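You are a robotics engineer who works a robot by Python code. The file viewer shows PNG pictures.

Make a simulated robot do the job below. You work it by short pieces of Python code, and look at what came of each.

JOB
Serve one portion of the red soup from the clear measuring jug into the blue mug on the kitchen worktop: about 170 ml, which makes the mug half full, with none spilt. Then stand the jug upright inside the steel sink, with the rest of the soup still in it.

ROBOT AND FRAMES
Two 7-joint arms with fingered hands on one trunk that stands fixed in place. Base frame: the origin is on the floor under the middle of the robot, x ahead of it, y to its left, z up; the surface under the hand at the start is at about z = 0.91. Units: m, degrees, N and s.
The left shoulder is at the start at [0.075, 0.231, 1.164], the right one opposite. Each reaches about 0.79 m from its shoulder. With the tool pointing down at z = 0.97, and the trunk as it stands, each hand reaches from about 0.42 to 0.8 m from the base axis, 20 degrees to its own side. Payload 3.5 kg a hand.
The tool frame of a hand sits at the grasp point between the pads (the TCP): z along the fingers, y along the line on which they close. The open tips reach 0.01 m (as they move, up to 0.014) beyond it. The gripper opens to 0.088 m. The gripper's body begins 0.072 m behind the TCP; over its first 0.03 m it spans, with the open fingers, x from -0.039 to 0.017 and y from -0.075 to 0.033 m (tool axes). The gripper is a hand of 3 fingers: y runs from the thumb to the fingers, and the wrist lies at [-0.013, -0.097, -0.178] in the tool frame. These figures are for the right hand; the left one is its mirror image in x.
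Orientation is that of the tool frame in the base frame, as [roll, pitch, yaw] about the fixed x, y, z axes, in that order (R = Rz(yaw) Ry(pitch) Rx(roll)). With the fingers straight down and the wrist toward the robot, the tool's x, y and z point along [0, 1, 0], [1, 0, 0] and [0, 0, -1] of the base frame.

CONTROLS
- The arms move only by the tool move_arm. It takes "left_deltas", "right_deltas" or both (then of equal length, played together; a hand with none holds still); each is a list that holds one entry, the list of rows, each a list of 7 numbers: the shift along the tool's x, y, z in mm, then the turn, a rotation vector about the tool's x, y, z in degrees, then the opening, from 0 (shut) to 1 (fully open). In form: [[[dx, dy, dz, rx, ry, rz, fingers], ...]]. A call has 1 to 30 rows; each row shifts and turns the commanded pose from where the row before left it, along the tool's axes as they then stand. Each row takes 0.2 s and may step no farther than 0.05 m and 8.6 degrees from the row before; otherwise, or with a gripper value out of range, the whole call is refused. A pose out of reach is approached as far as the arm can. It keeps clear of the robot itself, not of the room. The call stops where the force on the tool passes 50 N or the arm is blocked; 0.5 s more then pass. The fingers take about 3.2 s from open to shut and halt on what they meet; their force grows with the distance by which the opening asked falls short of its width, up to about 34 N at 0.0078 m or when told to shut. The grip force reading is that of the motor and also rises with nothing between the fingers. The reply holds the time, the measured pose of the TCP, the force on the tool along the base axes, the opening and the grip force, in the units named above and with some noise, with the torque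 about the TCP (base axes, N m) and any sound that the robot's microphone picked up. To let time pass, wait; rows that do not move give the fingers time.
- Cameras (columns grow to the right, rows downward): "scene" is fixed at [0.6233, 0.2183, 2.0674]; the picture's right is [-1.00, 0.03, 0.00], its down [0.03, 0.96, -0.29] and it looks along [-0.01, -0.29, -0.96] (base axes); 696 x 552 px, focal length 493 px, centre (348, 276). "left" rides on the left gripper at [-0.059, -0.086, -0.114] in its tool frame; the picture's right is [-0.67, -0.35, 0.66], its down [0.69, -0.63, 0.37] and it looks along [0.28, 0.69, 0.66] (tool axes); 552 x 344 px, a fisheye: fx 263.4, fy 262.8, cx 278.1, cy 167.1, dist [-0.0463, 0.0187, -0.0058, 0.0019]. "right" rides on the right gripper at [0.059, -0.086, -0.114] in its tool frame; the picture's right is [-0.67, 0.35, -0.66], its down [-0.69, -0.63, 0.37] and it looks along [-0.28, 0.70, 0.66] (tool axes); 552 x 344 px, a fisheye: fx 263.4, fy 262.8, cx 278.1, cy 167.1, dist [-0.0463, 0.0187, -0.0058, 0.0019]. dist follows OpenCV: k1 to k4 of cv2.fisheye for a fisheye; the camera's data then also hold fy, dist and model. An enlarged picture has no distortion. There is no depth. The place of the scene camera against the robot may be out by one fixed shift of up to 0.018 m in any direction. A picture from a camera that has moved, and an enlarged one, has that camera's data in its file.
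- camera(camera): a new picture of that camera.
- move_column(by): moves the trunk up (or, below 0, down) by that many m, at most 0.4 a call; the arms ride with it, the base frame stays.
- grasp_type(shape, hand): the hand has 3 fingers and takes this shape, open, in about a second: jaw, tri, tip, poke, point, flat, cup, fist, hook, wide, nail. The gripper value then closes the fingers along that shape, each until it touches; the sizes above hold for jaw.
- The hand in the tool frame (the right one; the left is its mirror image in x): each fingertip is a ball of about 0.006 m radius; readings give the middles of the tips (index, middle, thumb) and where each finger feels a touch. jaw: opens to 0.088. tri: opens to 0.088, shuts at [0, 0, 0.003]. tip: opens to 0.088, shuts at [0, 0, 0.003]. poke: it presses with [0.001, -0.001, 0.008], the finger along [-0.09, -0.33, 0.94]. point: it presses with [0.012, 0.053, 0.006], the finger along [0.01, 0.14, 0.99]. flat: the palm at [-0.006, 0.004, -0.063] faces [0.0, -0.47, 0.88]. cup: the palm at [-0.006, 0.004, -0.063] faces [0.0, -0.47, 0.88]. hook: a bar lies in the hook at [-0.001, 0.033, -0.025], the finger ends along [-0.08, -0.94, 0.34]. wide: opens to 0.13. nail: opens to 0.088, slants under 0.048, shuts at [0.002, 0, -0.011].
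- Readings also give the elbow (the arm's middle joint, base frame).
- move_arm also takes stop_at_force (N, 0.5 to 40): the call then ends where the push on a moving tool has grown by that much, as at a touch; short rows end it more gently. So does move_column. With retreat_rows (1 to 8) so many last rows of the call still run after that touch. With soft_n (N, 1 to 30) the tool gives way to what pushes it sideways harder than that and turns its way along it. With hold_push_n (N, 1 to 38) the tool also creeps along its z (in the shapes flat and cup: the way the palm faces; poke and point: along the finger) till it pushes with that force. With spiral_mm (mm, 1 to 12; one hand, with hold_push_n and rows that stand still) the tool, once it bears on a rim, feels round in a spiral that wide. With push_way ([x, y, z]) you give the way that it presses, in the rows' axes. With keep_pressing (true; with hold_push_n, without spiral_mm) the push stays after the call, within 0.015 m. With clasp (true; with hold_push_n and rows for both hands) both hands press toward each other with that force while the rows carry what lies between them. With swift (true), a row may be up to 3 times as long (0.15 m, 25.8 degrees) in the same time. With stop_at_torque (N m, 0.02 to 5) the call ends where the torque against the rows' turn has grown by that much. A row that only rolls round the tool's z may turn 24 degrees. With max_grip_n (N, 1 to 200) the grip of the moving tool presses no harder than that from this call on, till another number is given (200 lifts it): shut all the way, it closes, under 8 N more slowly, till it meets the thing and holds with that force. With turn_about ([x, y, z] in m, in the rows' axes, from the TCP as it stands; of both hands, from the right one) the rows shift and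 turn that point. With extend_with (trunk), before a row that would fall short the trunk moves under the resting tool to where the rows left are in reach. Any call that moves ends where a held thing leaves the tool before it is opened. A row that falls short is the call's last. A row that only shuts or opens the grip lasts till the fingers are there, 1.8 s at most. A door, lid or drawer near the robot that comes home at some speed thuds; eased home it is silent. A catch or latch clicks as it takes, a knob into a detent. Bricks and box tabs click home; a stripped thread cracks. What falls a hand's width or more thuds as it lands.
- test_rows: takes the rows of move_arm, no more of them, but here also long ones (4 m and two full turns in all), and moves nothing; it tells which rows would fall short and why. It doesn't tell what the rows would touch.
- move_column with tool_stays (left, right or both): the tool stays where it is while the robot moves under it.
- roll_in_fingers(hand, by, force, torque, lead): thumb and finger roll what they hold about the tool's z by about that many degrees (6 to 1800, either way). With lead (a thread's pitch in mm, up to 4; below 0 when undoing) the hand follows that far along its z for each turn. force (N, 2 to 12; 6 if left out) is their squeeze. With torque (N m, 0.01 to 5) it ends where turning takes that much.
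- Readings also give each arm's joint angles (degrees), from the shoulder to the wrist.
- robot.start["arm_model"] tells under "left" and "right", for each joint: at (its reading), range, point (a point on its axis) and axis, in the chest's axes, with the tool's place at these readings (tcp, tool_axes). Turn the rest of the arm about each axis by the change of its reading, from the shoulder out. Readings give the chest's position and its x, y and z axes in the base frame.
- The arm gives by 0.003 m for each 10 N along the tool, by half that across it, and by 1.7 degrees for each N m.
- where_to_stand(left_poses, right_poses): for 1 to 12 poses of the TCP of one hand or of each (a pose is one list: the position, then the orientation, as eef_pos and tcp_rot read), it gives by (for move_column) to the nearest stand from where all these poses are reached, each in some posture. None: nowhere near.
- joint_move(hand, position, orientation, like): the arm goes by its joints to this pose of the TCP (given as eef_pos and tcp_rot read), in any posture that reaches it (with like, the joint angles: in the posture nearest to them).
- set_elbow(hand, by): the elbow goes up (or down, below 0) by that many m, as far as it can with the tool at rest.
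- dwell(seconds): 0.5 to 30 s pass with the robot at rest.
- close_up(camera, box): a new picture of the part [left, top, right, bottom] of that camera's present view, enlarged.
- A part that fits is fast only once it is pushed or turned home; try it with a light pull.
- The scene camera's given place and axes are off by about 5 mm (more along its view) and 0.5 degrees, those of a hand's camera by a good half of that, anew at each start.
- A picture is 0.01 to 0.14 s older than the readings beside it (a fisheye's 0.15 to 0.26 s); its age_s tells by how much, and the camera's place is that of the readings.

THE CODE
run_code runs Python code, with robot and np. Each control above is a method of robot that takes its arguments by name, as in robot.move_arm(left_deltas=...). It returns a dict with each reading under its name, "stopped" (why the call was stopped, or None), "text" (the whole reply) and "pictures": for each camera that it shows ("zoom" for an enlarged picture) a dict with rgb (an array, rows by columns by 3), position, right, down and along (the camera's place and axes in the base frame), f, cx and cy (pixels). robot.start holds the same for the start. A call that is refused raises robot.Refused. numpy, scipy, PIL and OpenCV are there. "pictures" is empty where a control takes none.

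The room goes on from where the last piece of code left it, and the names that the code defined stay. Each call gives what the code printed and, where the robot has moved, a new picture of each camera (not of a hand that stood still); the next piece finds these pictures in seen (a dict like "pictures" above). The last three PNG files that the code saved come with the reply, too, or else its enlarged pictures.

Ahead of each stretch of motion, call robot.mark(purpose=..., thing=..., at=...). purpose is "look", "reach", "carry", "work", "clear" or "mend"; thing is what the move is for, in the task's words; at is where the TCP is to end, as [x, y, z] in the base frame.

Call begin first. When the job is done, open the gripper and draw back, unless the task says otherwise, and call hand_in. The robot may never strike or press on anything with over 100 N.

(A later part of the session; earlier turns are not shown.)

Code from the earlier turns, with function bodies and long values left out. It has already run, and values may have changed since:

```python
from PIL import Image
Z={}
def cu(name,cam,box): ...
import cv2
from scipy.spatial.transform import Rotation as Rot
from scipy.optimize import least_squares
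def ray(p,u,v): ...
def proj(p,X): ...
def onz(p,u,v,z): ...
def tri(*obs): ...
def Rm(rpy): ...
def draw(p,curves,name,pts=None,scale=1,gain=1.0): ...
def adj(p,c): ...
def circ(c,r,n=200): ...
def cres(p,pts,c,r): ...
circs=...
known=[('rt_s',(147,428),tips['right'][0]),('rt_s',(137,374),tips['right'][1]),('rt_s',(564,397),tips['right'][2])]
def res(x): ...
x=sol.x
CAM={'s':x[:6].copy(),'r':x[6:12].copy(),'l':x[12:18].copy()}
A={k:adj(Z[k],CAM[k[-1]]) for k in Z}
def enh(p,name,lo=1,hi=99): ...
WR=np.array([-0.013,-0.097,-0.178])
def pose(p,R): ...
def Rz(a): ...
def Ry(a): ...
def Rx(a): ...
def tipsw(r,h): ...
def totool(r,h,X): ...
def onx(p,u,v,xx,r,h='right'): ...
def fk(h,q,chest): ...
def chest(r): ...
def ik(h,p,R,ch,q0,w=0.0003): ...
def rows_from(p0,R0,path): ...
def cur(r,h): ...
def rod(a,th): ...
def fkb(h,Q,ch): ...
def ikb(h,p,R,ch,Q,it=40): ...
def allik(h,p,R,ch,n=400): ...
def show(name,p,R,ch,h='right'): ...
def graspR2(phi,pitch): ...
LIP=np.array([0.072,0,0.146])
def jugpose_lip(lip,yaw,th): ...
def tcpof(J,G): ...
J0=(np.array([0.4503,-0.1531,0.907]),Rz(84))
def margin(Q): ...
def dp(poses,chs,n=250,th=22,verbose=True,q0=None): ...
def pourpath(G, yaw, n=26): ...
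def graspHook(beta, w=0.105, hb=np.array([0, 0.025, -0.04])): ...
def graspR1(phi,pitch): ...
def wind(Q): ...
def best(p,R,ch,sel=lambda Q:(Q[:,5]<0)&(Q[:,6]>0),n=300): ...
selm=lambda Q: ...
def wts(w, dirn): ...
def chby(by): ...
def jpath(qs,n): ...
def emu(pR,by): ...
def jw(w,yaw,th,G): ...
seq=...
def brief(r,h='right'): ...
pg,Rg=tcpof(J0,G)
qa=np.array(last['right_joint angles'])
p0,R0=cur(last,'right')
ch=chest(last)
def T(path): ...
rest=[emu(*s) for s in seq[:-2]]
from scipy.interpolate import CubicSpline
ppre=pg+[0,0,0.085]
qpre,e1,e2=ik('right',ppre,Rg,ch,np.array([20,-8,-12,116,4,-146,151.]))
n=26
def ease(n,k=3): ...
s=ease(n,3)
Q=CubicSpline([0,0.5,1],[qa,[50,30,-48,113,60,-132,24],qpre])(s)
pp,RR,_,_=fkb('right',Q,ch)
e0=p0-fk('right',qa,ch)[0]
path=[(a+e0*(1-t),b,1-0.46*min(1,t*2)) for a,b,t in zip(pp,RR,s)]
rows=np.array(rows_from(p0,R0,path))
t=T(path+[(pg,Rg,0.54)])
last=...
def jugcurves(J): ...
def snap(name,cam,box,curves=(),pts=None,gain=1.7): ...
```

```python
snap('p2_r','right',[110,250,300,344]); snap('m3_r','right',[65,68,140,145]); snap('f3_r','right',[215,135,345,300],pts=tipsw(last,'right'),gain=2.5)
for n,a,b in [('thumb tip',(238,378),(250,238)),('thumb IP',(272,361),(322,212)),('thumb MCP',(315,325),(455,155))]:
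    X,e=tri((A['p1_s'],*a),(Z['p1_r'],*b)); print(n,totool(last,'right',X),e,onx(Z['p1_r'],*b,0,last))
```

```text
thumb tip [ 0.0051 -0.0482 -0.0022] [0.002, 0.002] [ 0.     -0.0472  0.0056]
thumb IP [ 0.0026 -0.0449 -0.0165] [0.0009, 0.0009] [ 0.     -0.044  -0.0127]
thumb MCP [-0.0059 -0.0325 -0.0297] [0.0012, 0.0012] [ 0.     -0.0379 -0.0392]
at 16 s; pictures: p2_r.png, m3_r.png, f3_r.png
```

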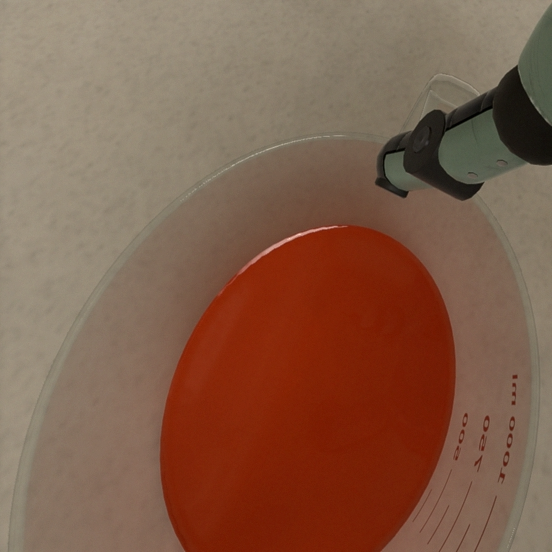

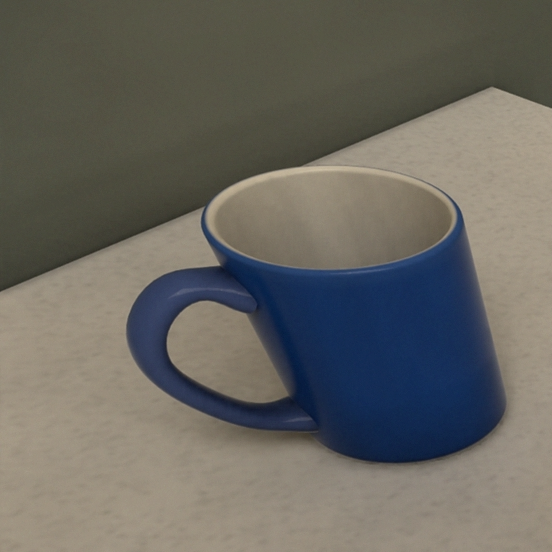

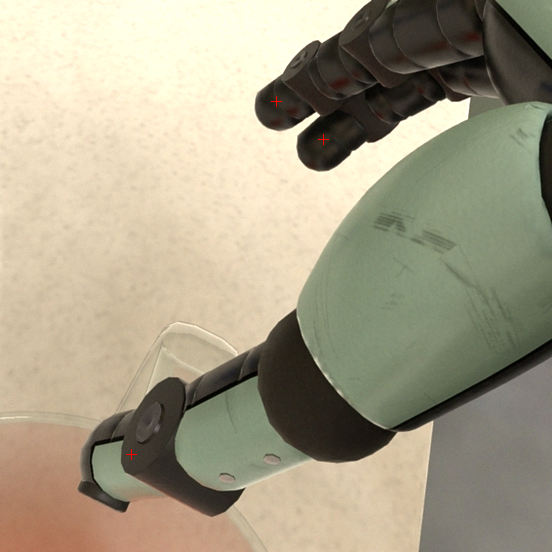

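```python
def adj(p,c):
    q=dict(p); M=np.stack([p['right'],p['down'],p['along']],1); U,_,V=np.linalg.svd(M); M=U@V
    q['position']=np.array(p['position'])+M@c[:3]
    q['right'],q['down'],q['along']=(M@Rot.from_rotvec(np.radians(c[3:6])).as_matrix()).T
    return q
circs['rim']+=[('p2_r',[(8,540),(20,450),(50,360),(100,277),(160,212),(230,161),(310,133),(370,138),(500,228),(530,300),(542,390),(535,480)])]
circs['liq']+=[('p2_r',[(161,445),(178,355),(228,281),(290,236),(345,225),(400,243),(440,293),(455,360),(445,440),(415,510),(180,545)])]
circs['mrim']+=[('m3_r',[(202,222),(222,192),(270,172),(335,165),(400,174),(445,194),(463,220)]),('mug2_r',[(285,160),(325,149),(380,175),(420,228),(432,280),(420,333)]),('mug2_l',[(143,262),(200,195),(280,158),(350,148),(405,157),(423,185)])]
circs['mbase']+=[('m3_r',[(325,446),(380,462),(440,457),(485,436),(505,408)]),('mug2_r',[(117,305),(135,370),(175,408),(215,419)]),('mug2_l',[(175,434),(250,421),(320,386)])]
known+=[('f3_r',(277,108),tipsw(last,'right')[0]),('f3_r',(321,147),tipsw(last,'right')[1]),('p1_s',(236,155),tipsw(last,'right')[0]),('p1_s',(269,166),tipsw(last,'right')[1])]
x0=x.copy(); x0[:18]=0
sol=least_squares(res,x0,loss='soft_l1'); x=sol.x
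print(sol.cost,x[:18].reshape(3,6)); print(dict(zip(circs,x[18:38].reshape(5,4)))); print(x[38:].reshape(3,3))
CAM={'s':x[:6].copy(),'r':x[6:12].copy(),'l':x[12:18].copy()}
A={k:adj(Z[k],CAM[k[-1]]) for k in Z}
CC=dict(zip(circs,x[18:38].reshape(5,4))); cs=[circ(c[:3],c[3],90) for c in CC.values()]
J0=(np.r_[CC['rim'][:2],CC['base'][2]],Rz(84))
print('corner',tri((A['f3_r'],163,332),(A['hand_s'],290,152),(A['hand_r'],432,270)))
draw(A['f3_r'],jugcurves(J0),'a',tipsw(last,'right'),gain=1.8); draw(A['m3_r'],cs,'b',gain=1.5); draw(A['hand_s'],jugcurves(J0),'c',gain=1.5)
```

```text
22.875890577066002 [[ 0.0047 -0.0089  0.0023 -0.2595  0.4364 -0.0631]
 [ 0.0013 -0.002   0.0013 -0.0455 -0.3155  0.0983]
 [-0.0008 -0.0003 -0.0028 -0.0235  0.1523 -0.1278]]
{'rim': array([ 0.4502, -0.1513,  1.0561,  0.0597]), 'liq': array([ 0.4501, -0.1515,  0.9674,  0.0516]), 'base': array([ 0.4503, -0.1515,  0.9093,  0.0498]), 'mrim': array([ 0.7661, -0.4101,  1.0039,  0.0398]), 'mbase': array([ 0.7661, -0.4101,  0.9117,  0.0372])}
[[ 0.6743  0.3498  0.7374]
 [ 0.9508 -0.7016  0.9084]
 [ 0.4557 -0.08    1.0577]]
corner (array([ 0.4509, -0.2472,  1.0334]), [0.0008, 0.0008, 0.0001])
at 16 s; pictures: a.png, b.png, c.png
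```

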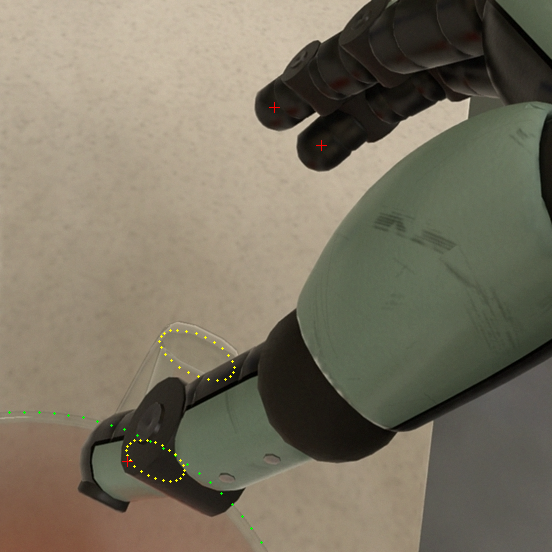

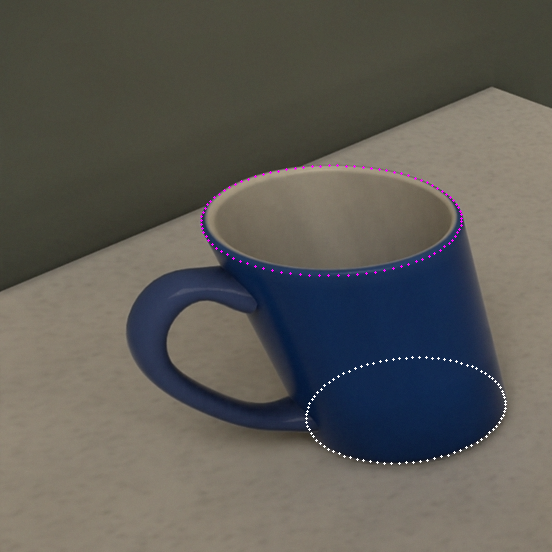

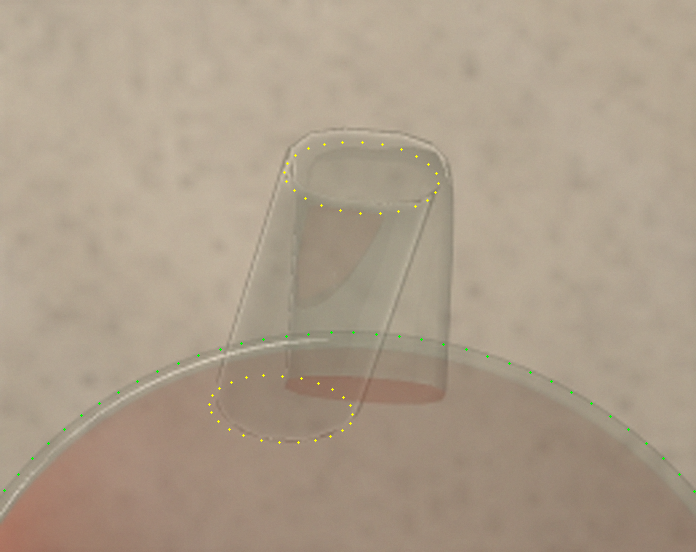

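```python
J0=(np.r_[CC['rim'][:2],0.9095],Rz(83.6)); MUG=np.array([0.7661,-0.4101,1.0039])
G=(np.array([-0.0778,0.0006,0.118]),graspR2(30,0)[1]); pg,Rg=tcpof(J0,G)
robot.mark(purpose="reach",thing="clear measuring jug",at=list(map(float,pg)))
def line(pa,Ra,pb,Rb,n,g,k=2):
    rv=Rot.from_matrix(Rb@Ra.T).as_rotvec()
    return [(pa+(pb-pa)*t,Rot.from_rotvec(rv*t).as_matrix()@Ra,g) for t in ease(n,k)]
def go(path,**kw):
    global last,p0,R0
    p0,R0=cur(last,'right')
    last=robot.move_arm(right_deltas=[rows_from(p0,R0,path)],**kw); brief(last); p0,R0=cur(last,'right')
    print('  err mm',(p0-path[-1][0])*1000,'deg',Rot.from_matrix(R0@path[-1][1].T).as_rotvec(degrees=True))
p0,R0=cur(last,'right')
go(line(p0,R0,pg,Rg,8,0.5)+[(pg,Rg,0.5)]*3); print(last['text']); pre=last
snap('g_r','right',[190,110,340,260],jugcurves(J0),tipsw(last,'right'))
snap('g_s','scene',[385,185,465,265],jugcurves(J0),tipsw(last,'right'));
```

```text
t 18.1 stopped None
   eef_pos [0.4414, -0.228, 1.0281]
   tcp_rot [-180.0, -30.0, -6.7]
   ft_force [0.5, 0.4, 0.4]
   wrist_torque [0.02, 0.01, 0.01]
   finger_gap 0.0652
   grip_force 0.0
   fingertips [[0.0054, 0.0383, 0.0031], [-0.0088, 0.0376, 0.0033], [-0.0001, -0.0391, 0.0022]]
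   joint angles [16.0, -0.1, -17.7, 110.1, 12.9, -145.0, 164.8]
   elbow [0.1224, -0.2227, 1.0415]
  chest [-0.0244, 0.0003, 1.3238] [0.9999, 0.0, -0.0113] [-0.399, 0.056]
  * left_mean force [0.07, 0.04, -0.34]
  * right_mean force [0.45, -0.13, 0.04]
  * right joints allow a turn about the tool's z of [10.0, -360.0]
  err mm [0.4455 0.5793 0.6   ] deg [ 0.  -0.  -0.3]
time_s: 18.1
left_eef_pos: [0.5285, 0.1618, 1.4877]
left_tcp_rot: [179.8, 0.0, 90.1]
left_ft_force: [-0.1, -0.2, -0.2]
left_mean force: [0.07, 0.04, -0.34]
left_wrist_torque: [0.02, -0.01, -0.05]
left_finger_gap: 0.0875
left_grip_force: 0.0
left_shape: jaw
left_fingertips: [[-0.0051, 0.0487, 0.0016], [0.0093, 0.0502, 0.0033], [0.0, -0.051, 0.0006]]
left_joint angles: [118.3, 55.3, -71.2, 72.5, 126.0, -111.7, 80.3]
left_elbow: [0.2499, 0.3497, 1.5232]
right_eef_pos: [0.4414, -0.228, 1.0281]
right_tcp_rot: [-180.0, -30.0, -6.7]
right_ft_force: [0.5, 0.4, 0.4]
right_mean force: [0.45, -0.13, 0.04]
right_wrist_torque: [0.02, 0.01, 0.01]
right_finger_gap: 0.0652
right_grip_force: 0.0
right_shape: wide
right_fingertips: [[0.0054, 0.0383, 0.0031], [-0.0088, 0.0376, 0.0033], [-0.0001, -0.0391, 0.0022]]
right_joint angles: [16.0, -0.1, -17.7, 110.1, 12.9, -145.0, 164.8]
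right_elbow: [0.1224, -0.2227, 1.0415]
right joints allow a turn about the tool's z of: [10.0, -360.0]
trunk travel left (down, up): [-0.399, 0.056]
chest position: [-0.0244, 0.0003, 1.3238]
chest axes: [[0.9999, 0.0, -0.0113], [0.0, 1.0, -0.0004], [0.0113, 0.0004, 0.9999]]
at 18 s; pictures: scene, right, g_r.png, g_s.png
```

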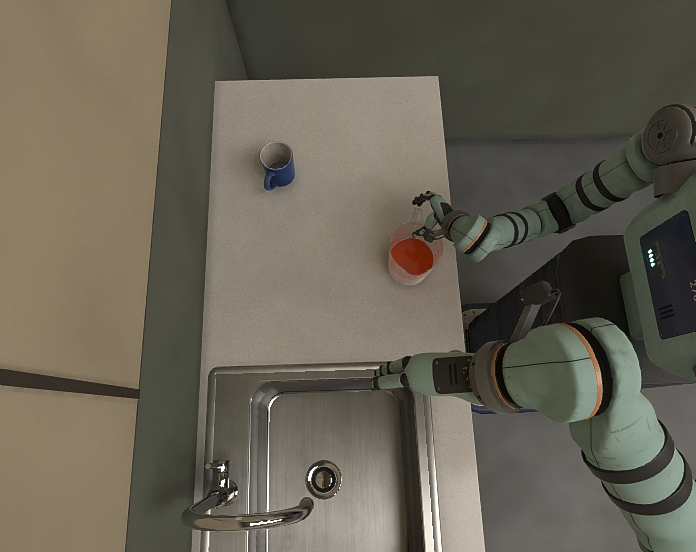

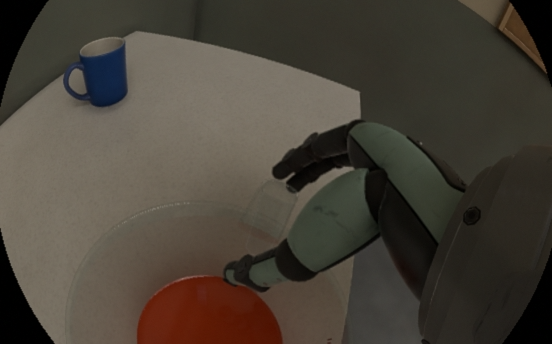

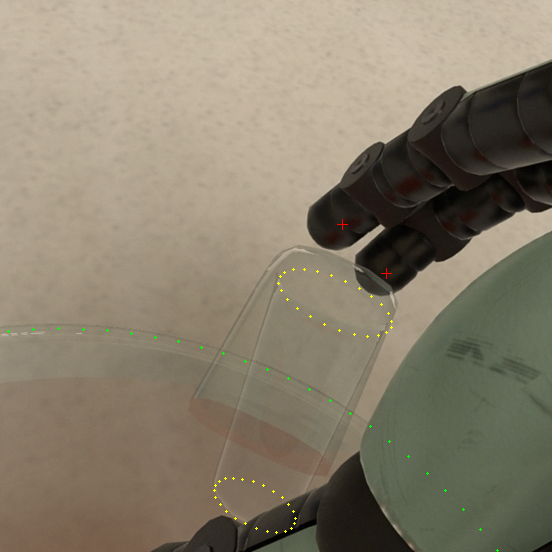

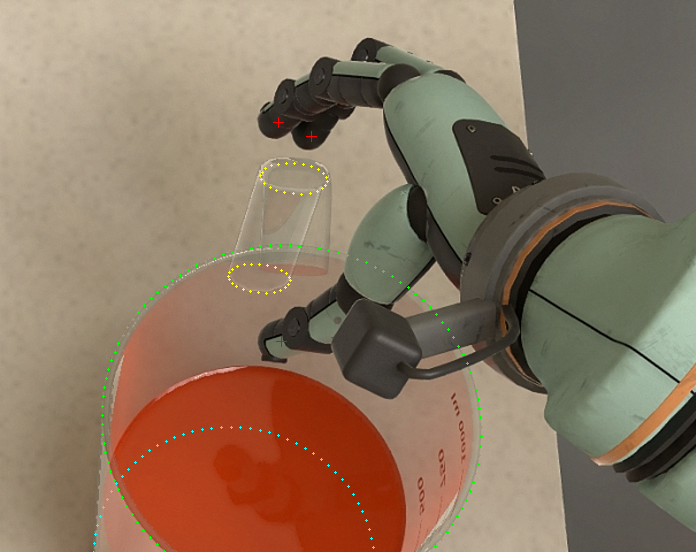

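```python
last=robot.move_arm(right_deltas=[[[0,0,0,0,0,0,0]]*3]); brief(last); grip=last
snap('g2_r','right',[60,130,360,344],jugcurves(J0),tipsw(last,'right'))
snap('g2_s','scene',[370,185,480,295],jugcurves(J0),tipsw(last,'right'));
```

```text
t 20.1 stopped None
   eef_pos [0.4408, -0.2284, 1.0303]
   tcp_rot [179.9, -30.1, -6.4]
   ft_force [-0.8, 0.0, 2.0]
   wrist_torque [-0.11, 0.03, 0.07]
   finger_gap 0.0322
   grip_force 33.9
   fingertips [[-0.0003, 0.0249, 0.0034], [-0.0106, 0.025, 0.0026], [-0.0004, -0.027, 0.0029]]
   joint angles [16.0, 0.0, -17.8, 110.3, 12.9, -145.1, 164.6]
   elbow [0.1203, -0.2251, 1.0406]
  chest [-0.025, 0.0013, 1.3243] [0.9999, 0.0, -0.0106] [-0.399, 0.056]
  * left_mean force [0.05, 0.1, -0.02]
  * right_mean force [-0.2, 0.03, 0.47]
  * right_touch [[0.0003, 0.0219, 0.0032], [-0.0105, 0.0217, 0.0024], [0.0004, -0.0234, 0.0027]]
  * right joints allow a turn about the tool's z of [10.0, -360.0]
at 20 s; pictures: scene, right, g2_r.png, g2_s.png
```

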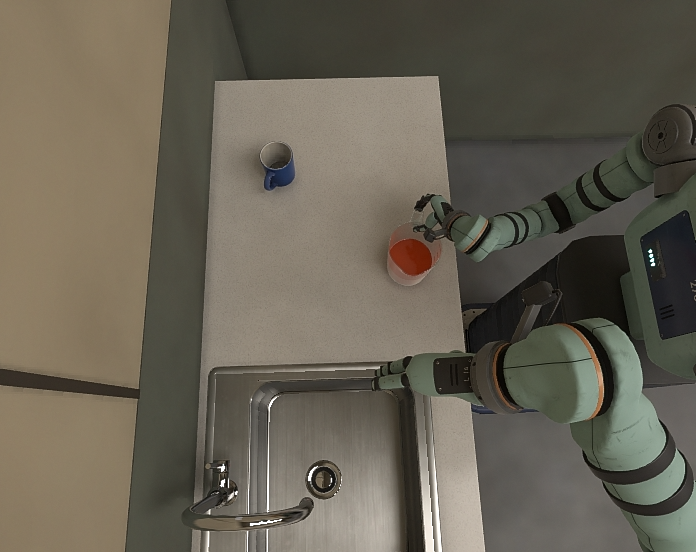

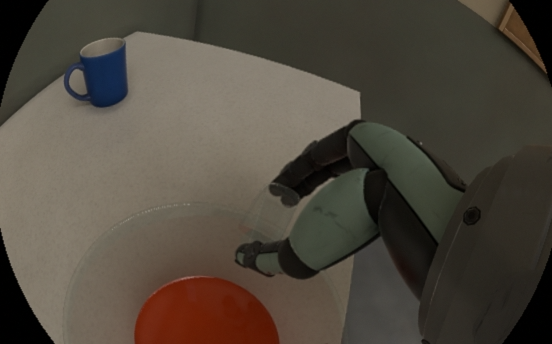

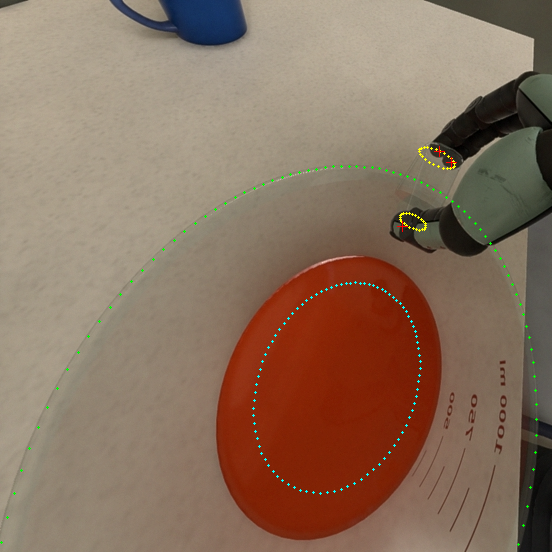

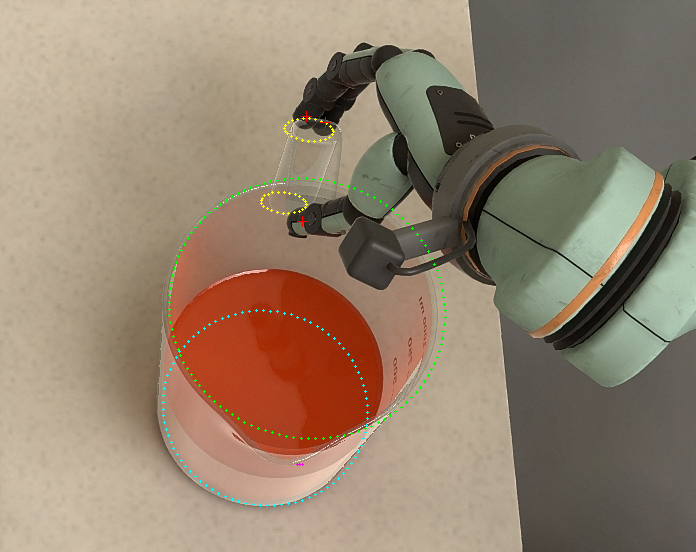

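```python
robot.mark(purpose="carry",thing="clear measuring jug",at=[0.83,-0.51,1.14])
p0,R0=cur(last,'right'); pl=p0+[0.003,-0.003,0.022]
go(line(p0,R0,pl,R0,7,0)+[(pl,R0,0)]*3); lift=last
Jl=(J0[0]+[0.003,-0.003,0.022],J0[1])
snap('g3_r','right',[60,130,360,344],jugcurves(Jl),tipsw(last,'right'))
snap('g3_s','scene',[370,185,480,295],jugcurves(Jl),tipsw(last,'right'));
```

```text
t 22.2 stopped None
   eef_pos [0.4435, -0.2296, 1.0492]
   tcp_rot [179.9, -30.1, -6.3]
   ft_force [0.5, 0.2, -5.4]
   wrist_torque [-0.41, 0.03, 0.0]
   finger_gap 0.0294
   grip_force 34.1
   fingertips [[0.0009, 0.024, 0.0036], [-0.0106, 0.025, 0.0026], [-0.0036, -0.0273, 0.0028]]
   joint angles [17.6, -1.8, -15.5, 112.1, 12.5, -147.5, 162.2]
   elbow [0.1276, -0.2155, 1.0464]
  chest [-0.024, 0.0002, 1.3257] [0.9999, 0.0, -0.012] [-0.399, 0.056]
  * left_mean force [-0.09, -0.09, -0.01]
  * right_mean force [0.06, 0.02, -5.77]
  * right_touch [[-0.0003, 0.0219, 0.0038], [-0.0103, 0.0221, 0.0034], [-0.0031, -0.0234, 0.0031]]
  * right joints allow a turn about the tool's z of [10.0, -360.0]
  err mm [-0.3  1.8 -3.1] deg [-0.  -0.   0.1]
at 22 s; pictures: scene, right, g3_r.png, g3_s.png
```

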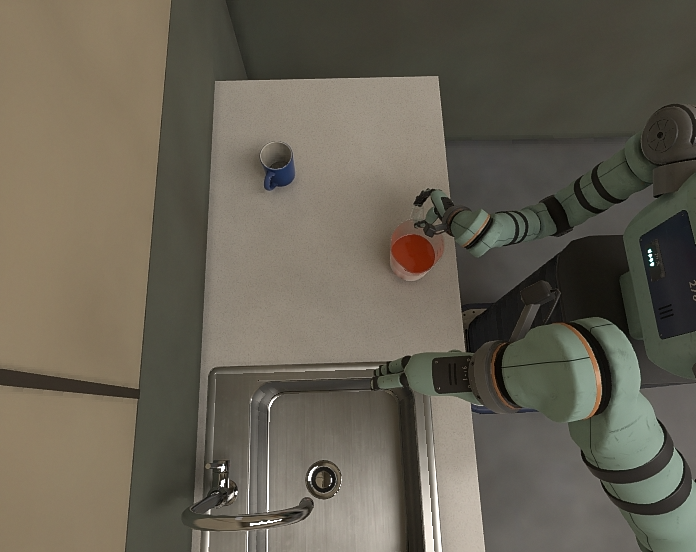

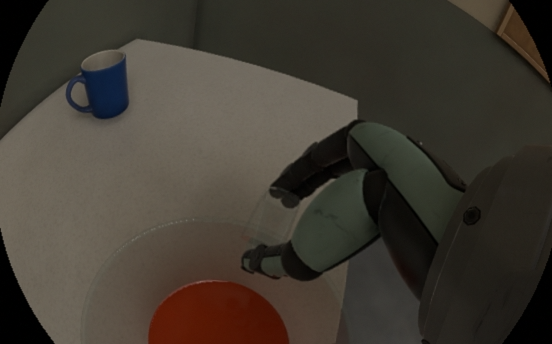

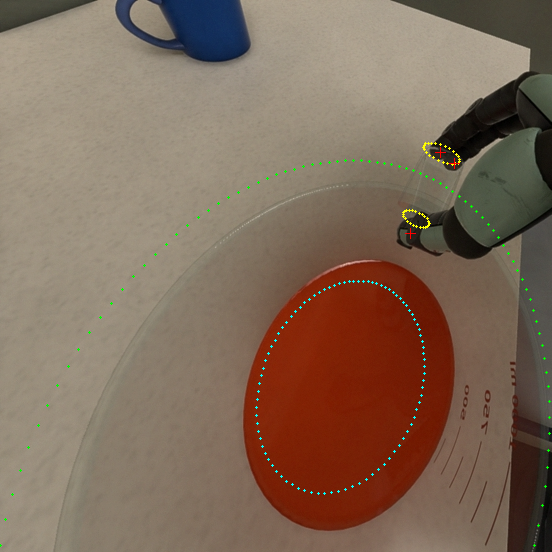

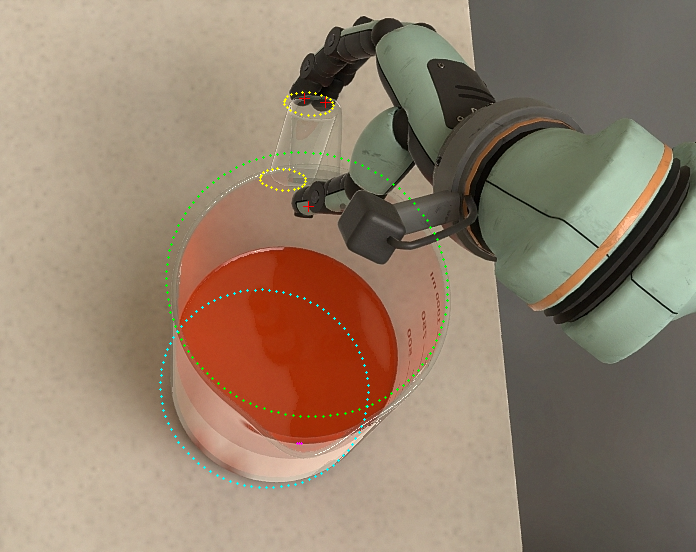

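```python
HJ=0.1468; RR_=0.0597; RB=0.0498
LIP=np.array([0.0715,0,HJ])
def rin(w): return 0.0516+(w-0.058)*(RR_-RB)/HJ
def injug(p,J):
    q=dict(p); q['position']=J[1].T@(p['position']-J[0])
    for k in ('right','down','along'): q[k]=J[1].T@p[k]
    return q
def liqres(p,pts,J,z):
    out=[]
    for u,v in pts:
        X=J[1].T@(onz(p,u,v,z)-J[0]); out.append(max(np.hypot(X[0],X[1])-rin(X[2]),0.003-X[2]))
    return np.array(out)
def liqcurve(J,z):
    a=np.linspace(0,2*np.pi,120,endpoint=False); k=(RR_-RB)/HJ; r0=rin(0); n=J[1][2]; c=n[0]*np.cos(a)+n[1]*np.sin(a)
    w=(z-J[0][2]-r0*c)/(n[2]+k*c); ok=(w>0.003)&(w<HJ)
    X=np.stack([rin(w)*np.cos(a),rin(w)*np.sin(a),w],1)[ok]
    return J[0]+X@J[1].T
def fitjug(Ji,rim={},base={},spout={},liq={},z0=1.0,extra=None):
    c=np.array([0,0,0.1])
    def mk(x):
        R=Rot.from_rotvec(x[3:6]).as_matrix()@Ji[1]; return Ji[0]+Ji[1]@c+x[:3]-R@c,R
    def f(x):
        J=mk(x); r=[x[:3]/0.03,x[3:6]/0.3,[(x[6]-z0)/0.1]]
        for n,pts in rim.items(): r.append(cres(injug(A[n],J),pts,np.array([0,0,HJ]),RR_)/0.0007)
        for n,pts in base.items(): r.append(cres(injug(A[n],J),pts,np.array([0,0,0.]),RB)/0.001)
        for n,pts in liq.items(): r.append(liqres(A[n],pts,J,x[6])/0.0007)
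        for n,uv in spout.items():
            o,d=ray(injug(A[n],J),*uv); r.append(np.cross(LIP-o,d)/0.0015)
        if extra: r.append(extra(J))
        return np.concatenate(r)
    s=least_squares(f,np.r_[np.zeros(6),z0],loss='soft_l1',x_scale=[.01]*3+[.1]*3+[.01]); J=mk(s.x)
    print('cost',round(s.cost,1),'base',J[0],'yaw,tilt,roll',Rot.from_matrix(J[1]).as_euler('ZYX',degrees=True),'lip',J[0]+J[1]@LIP,'level',round(s.x[6],4))
    return J,s.x[6]
Jm,zl=fitjug(Jl,rim={'g3_r':[(54,540),(62,470),(100,370),(160,293),(220,241),(280,201),(345,182),(390,184),(535,350),(543,430)],'g3_s':[(172,290),(185,230),(220,187),(270,167),(448,295),(440,350)]},
   base={'g3_s':[(210,462),(265,481),(320,471)]},spout={'g3_s':(315,455)},
   liq={'g3_r':[(244,430),(262,350),(310,285),(375,260),(430,290),(454,360),(440,440),(390,508),(328,530),(265,500)],'g3_s':[(180,318),(215,270),(285,247),(350,270),(398,355),(285,459)]},z0=0.98)
def relG(J,r):
    p,R=cur(r,'right'); return J[1].T@(p-J[0]),J[1].T@R
def Jof(r,G):
    p,R=cur(r,'right') if isinstance(r,dict) else r[:2]; RJ=R@G[1].T; return p-RJ@G[0],RJ
G1=relG(Jm,last); print(G1[0],G1[0]+G1[1]@WR,'low',jugcurves(Jm)[1][:,2].min())
print('tips in jug',(tipsw(last,'right')-Jm[0])@Jm[1])
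draw(A['g3_r'],jugcurves(Jm)+[liqcurve(Jm,zl)],'a',gain=1.6); draw(A['g3_s'],jugcurves(Jm)+[liqcurve(Jm,zl)],'b',gain=1.6)
```

```text
cost 27.7 base [ 0.4445 -0.1593  0.9207] yaw,tilt,roll [88.6133  3.3284  2.4632] lip [ 0.4527 -0.0796  1.063 ] level 0.9789
[-0.0777  0.0046  0.1241] [0.0192 0.1028 0.2732] low 0.9171064529967273
tips in jug [[-0.1016  0.0039  0.1201]
 [-0.1014  0.0142  0.1147]
 [-0.0501  0.0038  0.1214]]
at 22 s; pictures: a.png, b.png
```

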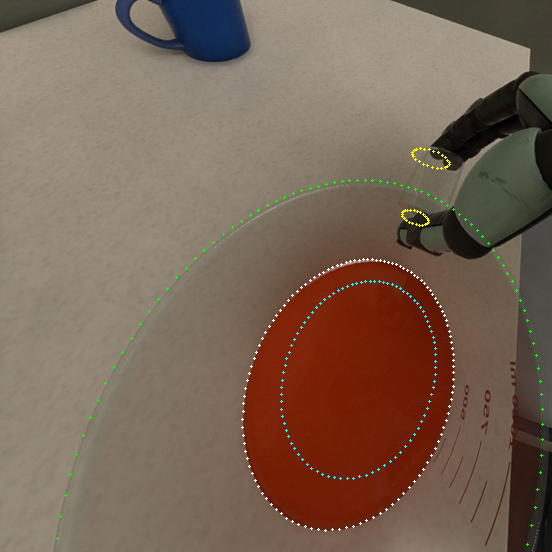

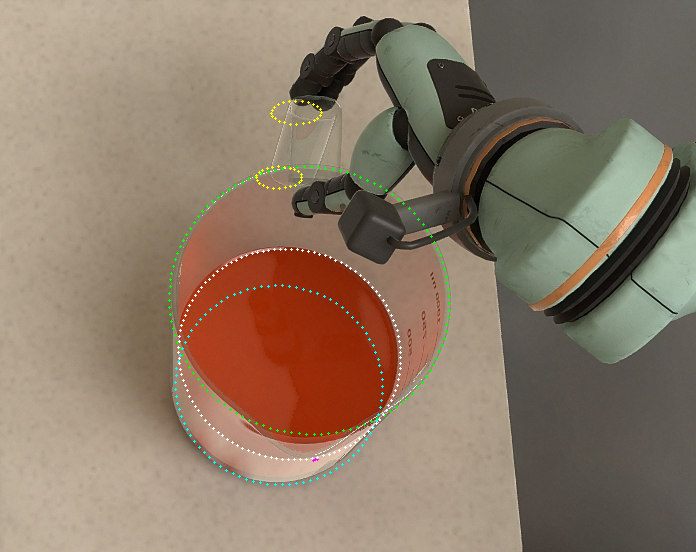

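```python
X,e=tri((A['g_r'],345,258),(A['g_s'],296,158)); HT=J0[1].T@(X-J0[0]); print('handle top',HT,e)
p0,R0=cur(last,'right'); pm,Rmid=jw([0.54,-0.41,1.25],120,8,G1)
path=line(p0,R0,pm,Rmid,16,0,k=5)
t=T(path); print(t,Jof((pm,Rmid),G1)[0])
if t.startswith('every'):
    go(path); Jl=Jof(last,G1)
    snap('g4_r','right',[60,130,360,344],jugcurves(Jl),tipsw(last,'right'))
    c=proj(A['S_s'],Jl[0]+Jl[1]@[-0.02,0,0.09])[0]
    snap('g4_s','scene',[int(c[0]-55),int(c[1]-50),int(c[0]+55),int(c[1]+50)],jugcurves(Jl),tipsw(last,'right'))
```

```text
handle top [-0.0969 -0.001   0.131 ] [0.0004, 0.0004]
every row is in reach [ 0.6575 -0.4079  0.9821]
t 26.9 stopped None
   eef_pos [0.684, -0.4648, 1.1177]
   tcp_rot [174.8, -33.1, 27.9]
   ft_force [-0.6, 0.1, -5.3]
   wrist_torque [-0.34, -0.13, 0.02]
   finger_gap 0.0271
   grip_force 34.2
   fingertips [[0.011, 0.0292, 0.0045], [-0.0103, 0.0087, -0.001], [0.0035, -0.0208, 0.0018]]
   joint angles [48.4, 40.8, -12.3, 57.2, 33.7, -70.3, 100.5]
   elbow [0.2535, -0.3966, 1.2073]
  chest [-0.022, -0.0013, 1.3248] [0.9999, 0.0, -0.0129] [-0.399, 0.056]
  * right_touch [[0.0094, 0.0284, 0.0035], [-0.0065, 0.0214, -0.0046], [0.0027, -0.018, 0.0029]]
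  * right joints allow a turn about the tool's z of [40.0, -50.0]
  err mm [ 0.6153 -2.9047  1.9002] deg [ 0.2727 -0.1637 -0.0899]
at 28 s; pictures: scene, right, g4_r.png, g4_s.png
```

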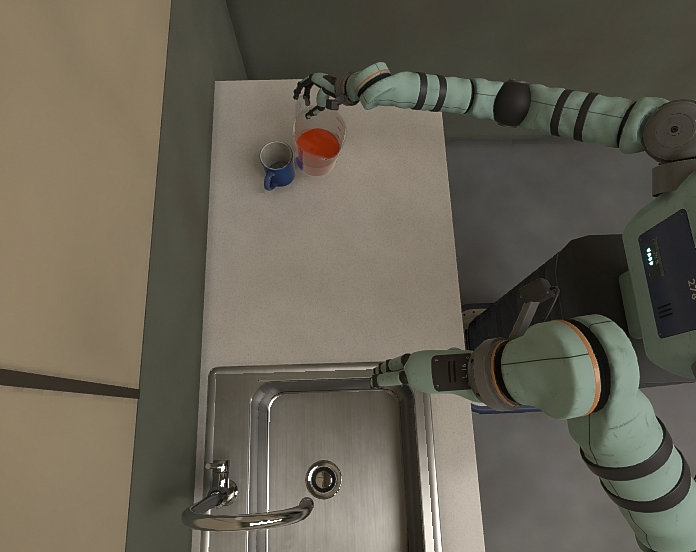

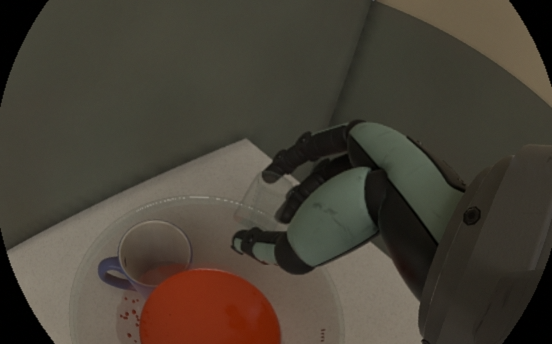

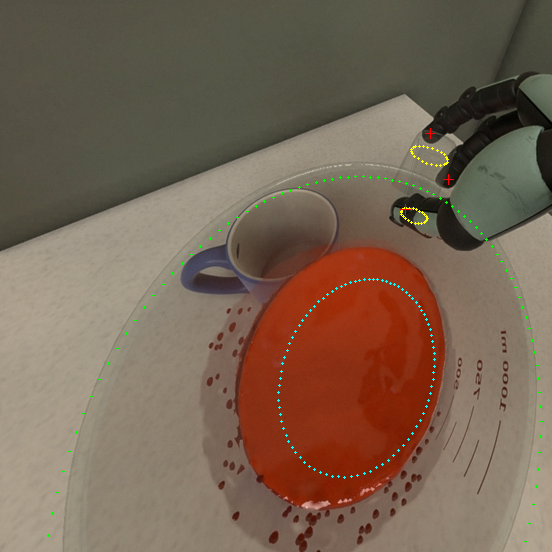

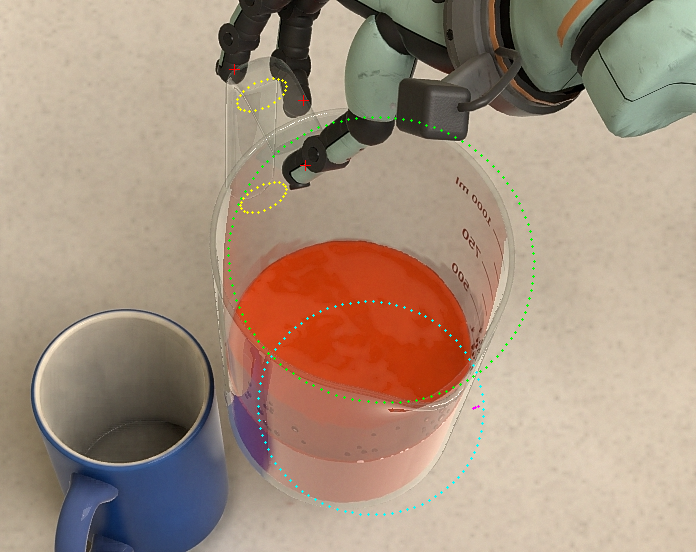

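```python
robot.mark(purpose="mend",thing="clear measuring jug",at=[0.645,-0.46,1.035])
p0,R0=cur(last,'right')
Rlev=Rz(120)@Ry(-4.5)@Rz(-120)@R0
pd=p0+[-0.04,0.005,-0.066]
go(line(p0,R0,pd,Rlev,5,0,k=1))
go([(p0+[0,0,-0.005*i],R0,0) for i in range(1,7)],stop_at_force=4.5)
```

```text
t 29.4 stopped None
   eef_pos [0.6438, -0.4593, 1.0491]
   tcp_rot [-179.6, -32.9, 24.5]
   ft_force [-0.3, 0.3, -4.7]
   wrist_torque [-0.28, -0.15, -0.01]
   finger_gap 0.0278
   grip_force 34.0
   fingertips [[0.0017, 0.0304, 0.0033], [-0.0085, 0.0084, -0.0011], [0.0058, -0.0202, 0.0022]]
   joint angles [37.9, 40.0, -10.1, 64.6, 34.7, -69.8, 103.0]
   elbow [0.22, -0.4067, 1.1692]
  chest [-0.0222, -0.0015, 1.3248] [0.9999, 0.0, -0.0128] [-0.399, 0.056]
  * right_touch [[0.0018, 0.0285, 0.0044], [-0.006, 0.0211, -0.0032], [0.0054, -0.0175, 0.0026]]
  * right joints allow a turn about the tool's z of [50.0, -50.0]
  err mm [-0.2  0.5 -2.6] deg [ 0.2213  0.0145 -0.3521]
t 31.0 stopped stopped in row 6 (right hand): the force on the tool changed by as much as was asked; the commanded pose now lies on the row's line, as far along as the tool got
   eef_pos [0.6431, -0.4571, 1.0339]
   tcp_rot [-179.0, -33.0, 24.5]
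   ft_force [0.5, -0.8, -2.5]
   wrist_torque [-0.06, -0.04, 0.05]
   finger_gap 0.0287
   grip_force 33.9
   fingertips [[0.0029, 0.0308, 0.0032], [-0.0094, 0.0107, -0.0012], [0.0006, -0.0207, 0.0026]]
   joint angles [37.0, 39.2, -10.4, 63.3, 33.8, -67.4, 102.5]
   elbow [0.2164, -0.4025, 1.1611]
  chest [-0.024, -0.0012, 1.3252] [0.9999, 0.0, -0.0124] [-0.399, 0.055]
  * right_touch [[0.003, 0.0287, 0.0043], [-0.005, 0.0216, -0.0033], [0.0019, -0.0174, 0.002]]
  * right joints allow a turn about the tool's z of [50.0, -50.0]
  * stopped in row 6 (right hand) the force on the tool changed by as much as was asked; the commanded pose now lies on the row's line, as far along as the tool got
  err mm [-0.7  2.2 14.8] deg [0.4996 0.1178 0.3263]
at 31 s; pictures: scene, right
```

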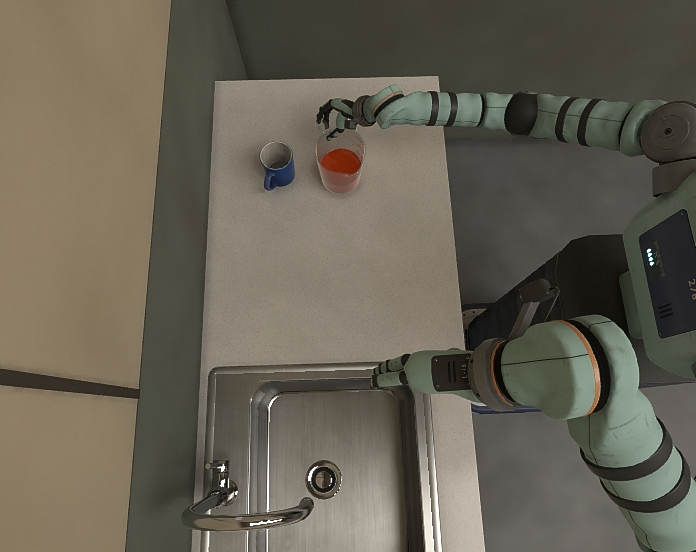

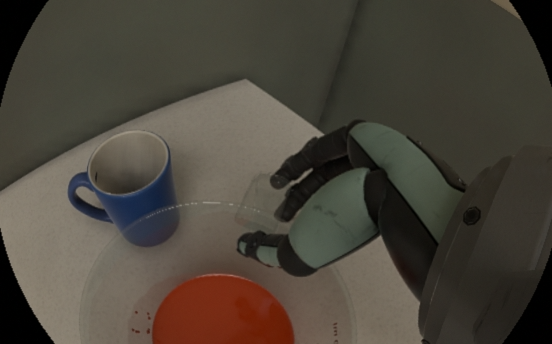

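```python
Jl=Jof(last,G1)
snap('g5_r','right',[60,130,360,344],[],tipsw(last,'right'))
snap('h5_r','right',[215,150,325,275],[],tipsw(last,'right'),gain=2.2)
snap('g5_s','scene',[285,95,395,200],[],tipsw(last,'right'));
```

```text
at 31 s; pictures: g5_r.png, h5_r.png, g5_s.png
```

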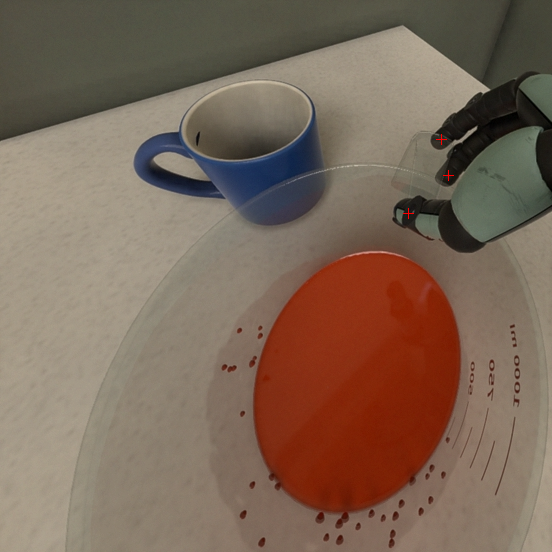

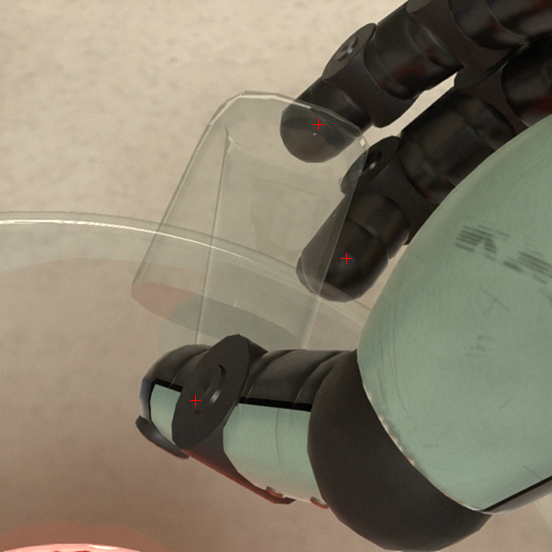

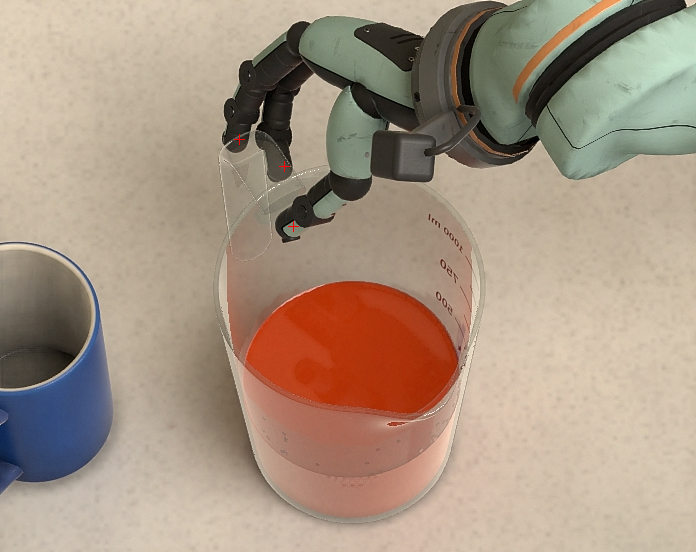

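```python
def hx(obs):
    def f(J):
        r=[]
        for n,uv in obs.items():
            o,d=ray(injug(A[n],J),*uv); r.append(np.cross(HT-o,d)/0.001)
        return np.concatenate(r)
    return f
def contacts(r,J):
    p,R=cur(r,'right'); print(' touch in jug (mm)',np.round((p+np.array(r['right_touch'])@R.T-J[0])@J[1]*1000,1).tolist())
J3,_=fitjug(Jm,rim={'g3_r':[(54,540),(62,470),(100,370),(160,293),(220,241),(280,201),(345,182),(390,184),(535,350),(543,430)],'g3_s':[(172,290),(185,230),(220,187),(270,167),(448,295),(440,350)]},
   base={'g3_s':[(210,462),(265,481),(320,471)]},spout={'g3_s':(315,455)},
   liq={'g3_r':[(244,430),(262,350),(310,285),(375,260),(430,290),(454,360),(440,440),(390,508),(328,530),(265,500)],'g3_s':[(180,318),(215,270),(285,247),(350,270),(398,355),(285,459)]},z0=0.98,extra=hx({'g3_r':(447,147),'g3_s':(315,95)}))
contacts(lift,J3)
J4,_=fitjug(Jof((pm,Rmid),G1),rim={'g4_r':[(64,530),(72,440),(110,345),(170,260),(290,175),(350,161),(400,168),(535,400),(530,500)],'g4_s':[(210,250),(235,172),(345,109),(490,175),(515,255),(505,320)]},
   base={'g4_s':[(270,480),(340,505),(410,488)]},spout={'g4_s':(440,412)},
   liq={'g4_r':[(238,400),(262,315),(310,262),(365,246),(420,272),(446,350),(425,440),(320,508)],'g4_s':[(280,258),(345,240),(430,272),(473,350),(350,463)]},z0=1.04,extra=hx({'g4_r':(438,133),'g4_s':(252,60)}))
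contacts({'right_eef_pos':[0.684,-0.4648,1.1177],'right_tcp_rot':[174.8,-33.1,27.9],'right_touch':[[0.0094,0.0284,0.0035],[-0.0065,0.0214,-0.0046],[0.0027,-0.018,0.0029]]},J4)
J5,z5=fitjug(Jl,rim={'g5_r':[(66,530),(75,450),(110,355),(170,270),(235,210),(290,177),(350,163),(390,166),(548,400),(535,310)],'g5_s':[(213,290),(225,235),(325,166),(465,226),(486,295),(476,345)]},
   base={'g5_s':[(280,495),(350,523),(410,505),(447,460)]},spout={'g5_s':(418,427)},
   liq={'g5_r':[(254,410),(275,325),(325,268),(380,251),(435,280),(461,355),(440,440),(390,497),(338,511),(280,485)],'g5_s':[(245,360),(285,301),(350,281),(420,303),(459,365),(350,476)]},z0=0.967,extra=hx({'h5_r':(305,103),'g5_s':(240,132)}))
contacts(last,J5); print('low/high base',jugcurves(J5)[1][:,2].min(),jugcurves(J5)[1][:,2].max())
snap('m5_s','scene',[240,125,320,205],cs[3:])
draw(A['h5_r'],jugcurves(J5),'a',gain=1.8); draw(A['g5_s'],jugcurves(J5)+[liqcurve(J5,z5)],'b',gain=1.6)
```

```text
cost 32.4 base [ 0.4447 -0.1593  0.9211] yaw,tilt,roll [84.0183  3.4379  2.0262] lip [ 0.4582 -0.0801  1.0633] level 0.9789
 touch in jug (mm) [[-99.3, -3.4, 119.1], [-99.2, 5.2, 114.2], [-54.0, -0.9, 120.9]]
cost 33.3 base [ 0.6702 -0.4134  0.9847] yaw,tilt,roll [116.2329   8.8696  -2.89  ] lip [ 0.6223 -0.333   1.1185] level 1.0419
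 touch in jug (mm) [[-100.8, -5.1, 123.3], [-93.3, 12.6, 122.8], [-54.1, -0.1, 124.0]]
cost 17.7 base [ 0.6102 -0.3998  0.9096] yaw,tilt,roll [118.3725   2.9904   2.0451] lip [ 0.5772 -0.3277  1.0523] level 0.9669
 touch in jug (mm) [[-101.2, -0.7, 116.9], [-93.7, 9.8, 119.1], [-55.3, -1.1, 121.3]]
low/high base 0.9063998771877757 0.9127404385096411
at 31 s; pictures: m5_s.png, a.png, b.png
```

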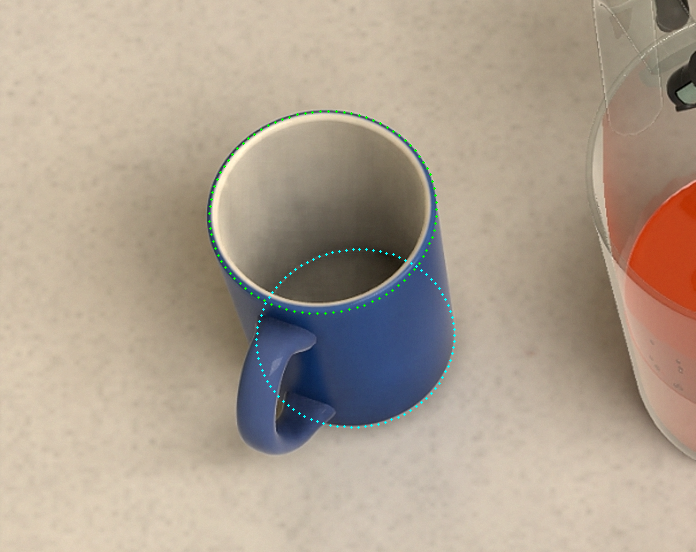

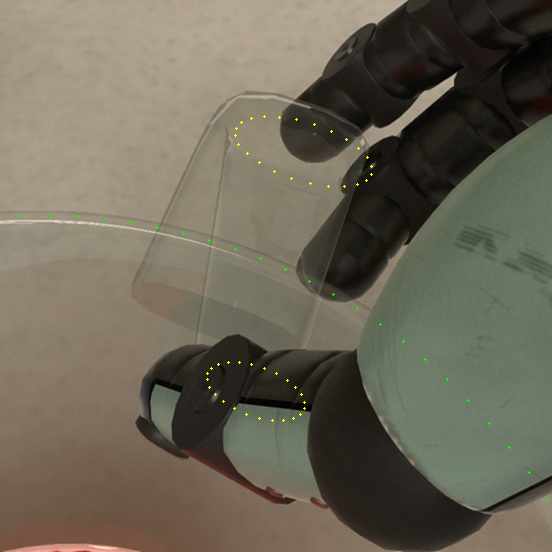

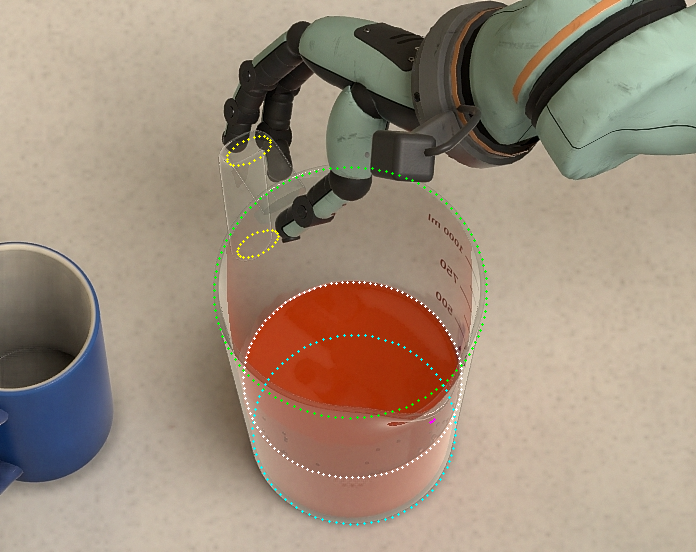

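```python
def crop(n,b,s): 
    im=np.clip(np.asarray(Z[n]['rgb']).astype(float)*2.0,0,255).astype('uint8')[b[1]:b[3],b[0]:b[2]]
    return cv2.resize(im,(s,s),interpolation=cv2.INTER_CUBIC)
t=[crop(n,(370,105,520,255),480) for n in ('g2_r','g3_r','g4_r','g5_r')]
Image.fromarray(np.vstack([np.hstack(t[:2]),np.hstack(t[2:])])).save('a.png')
t=[crop('g2_s',(230,50,430,250),480),crop('g3_s',(230,30,430,230),480),crop('g4_s',(190,0,390,200),480),crop('g5_s',(190,50,390,250),480)]
Image.fromarray(np.vstack([np.hstack(t[:2]),np.hstack(t[2:])])).save('b.png')
```

```text
at 31 s; pictures: a.png, b.png
```

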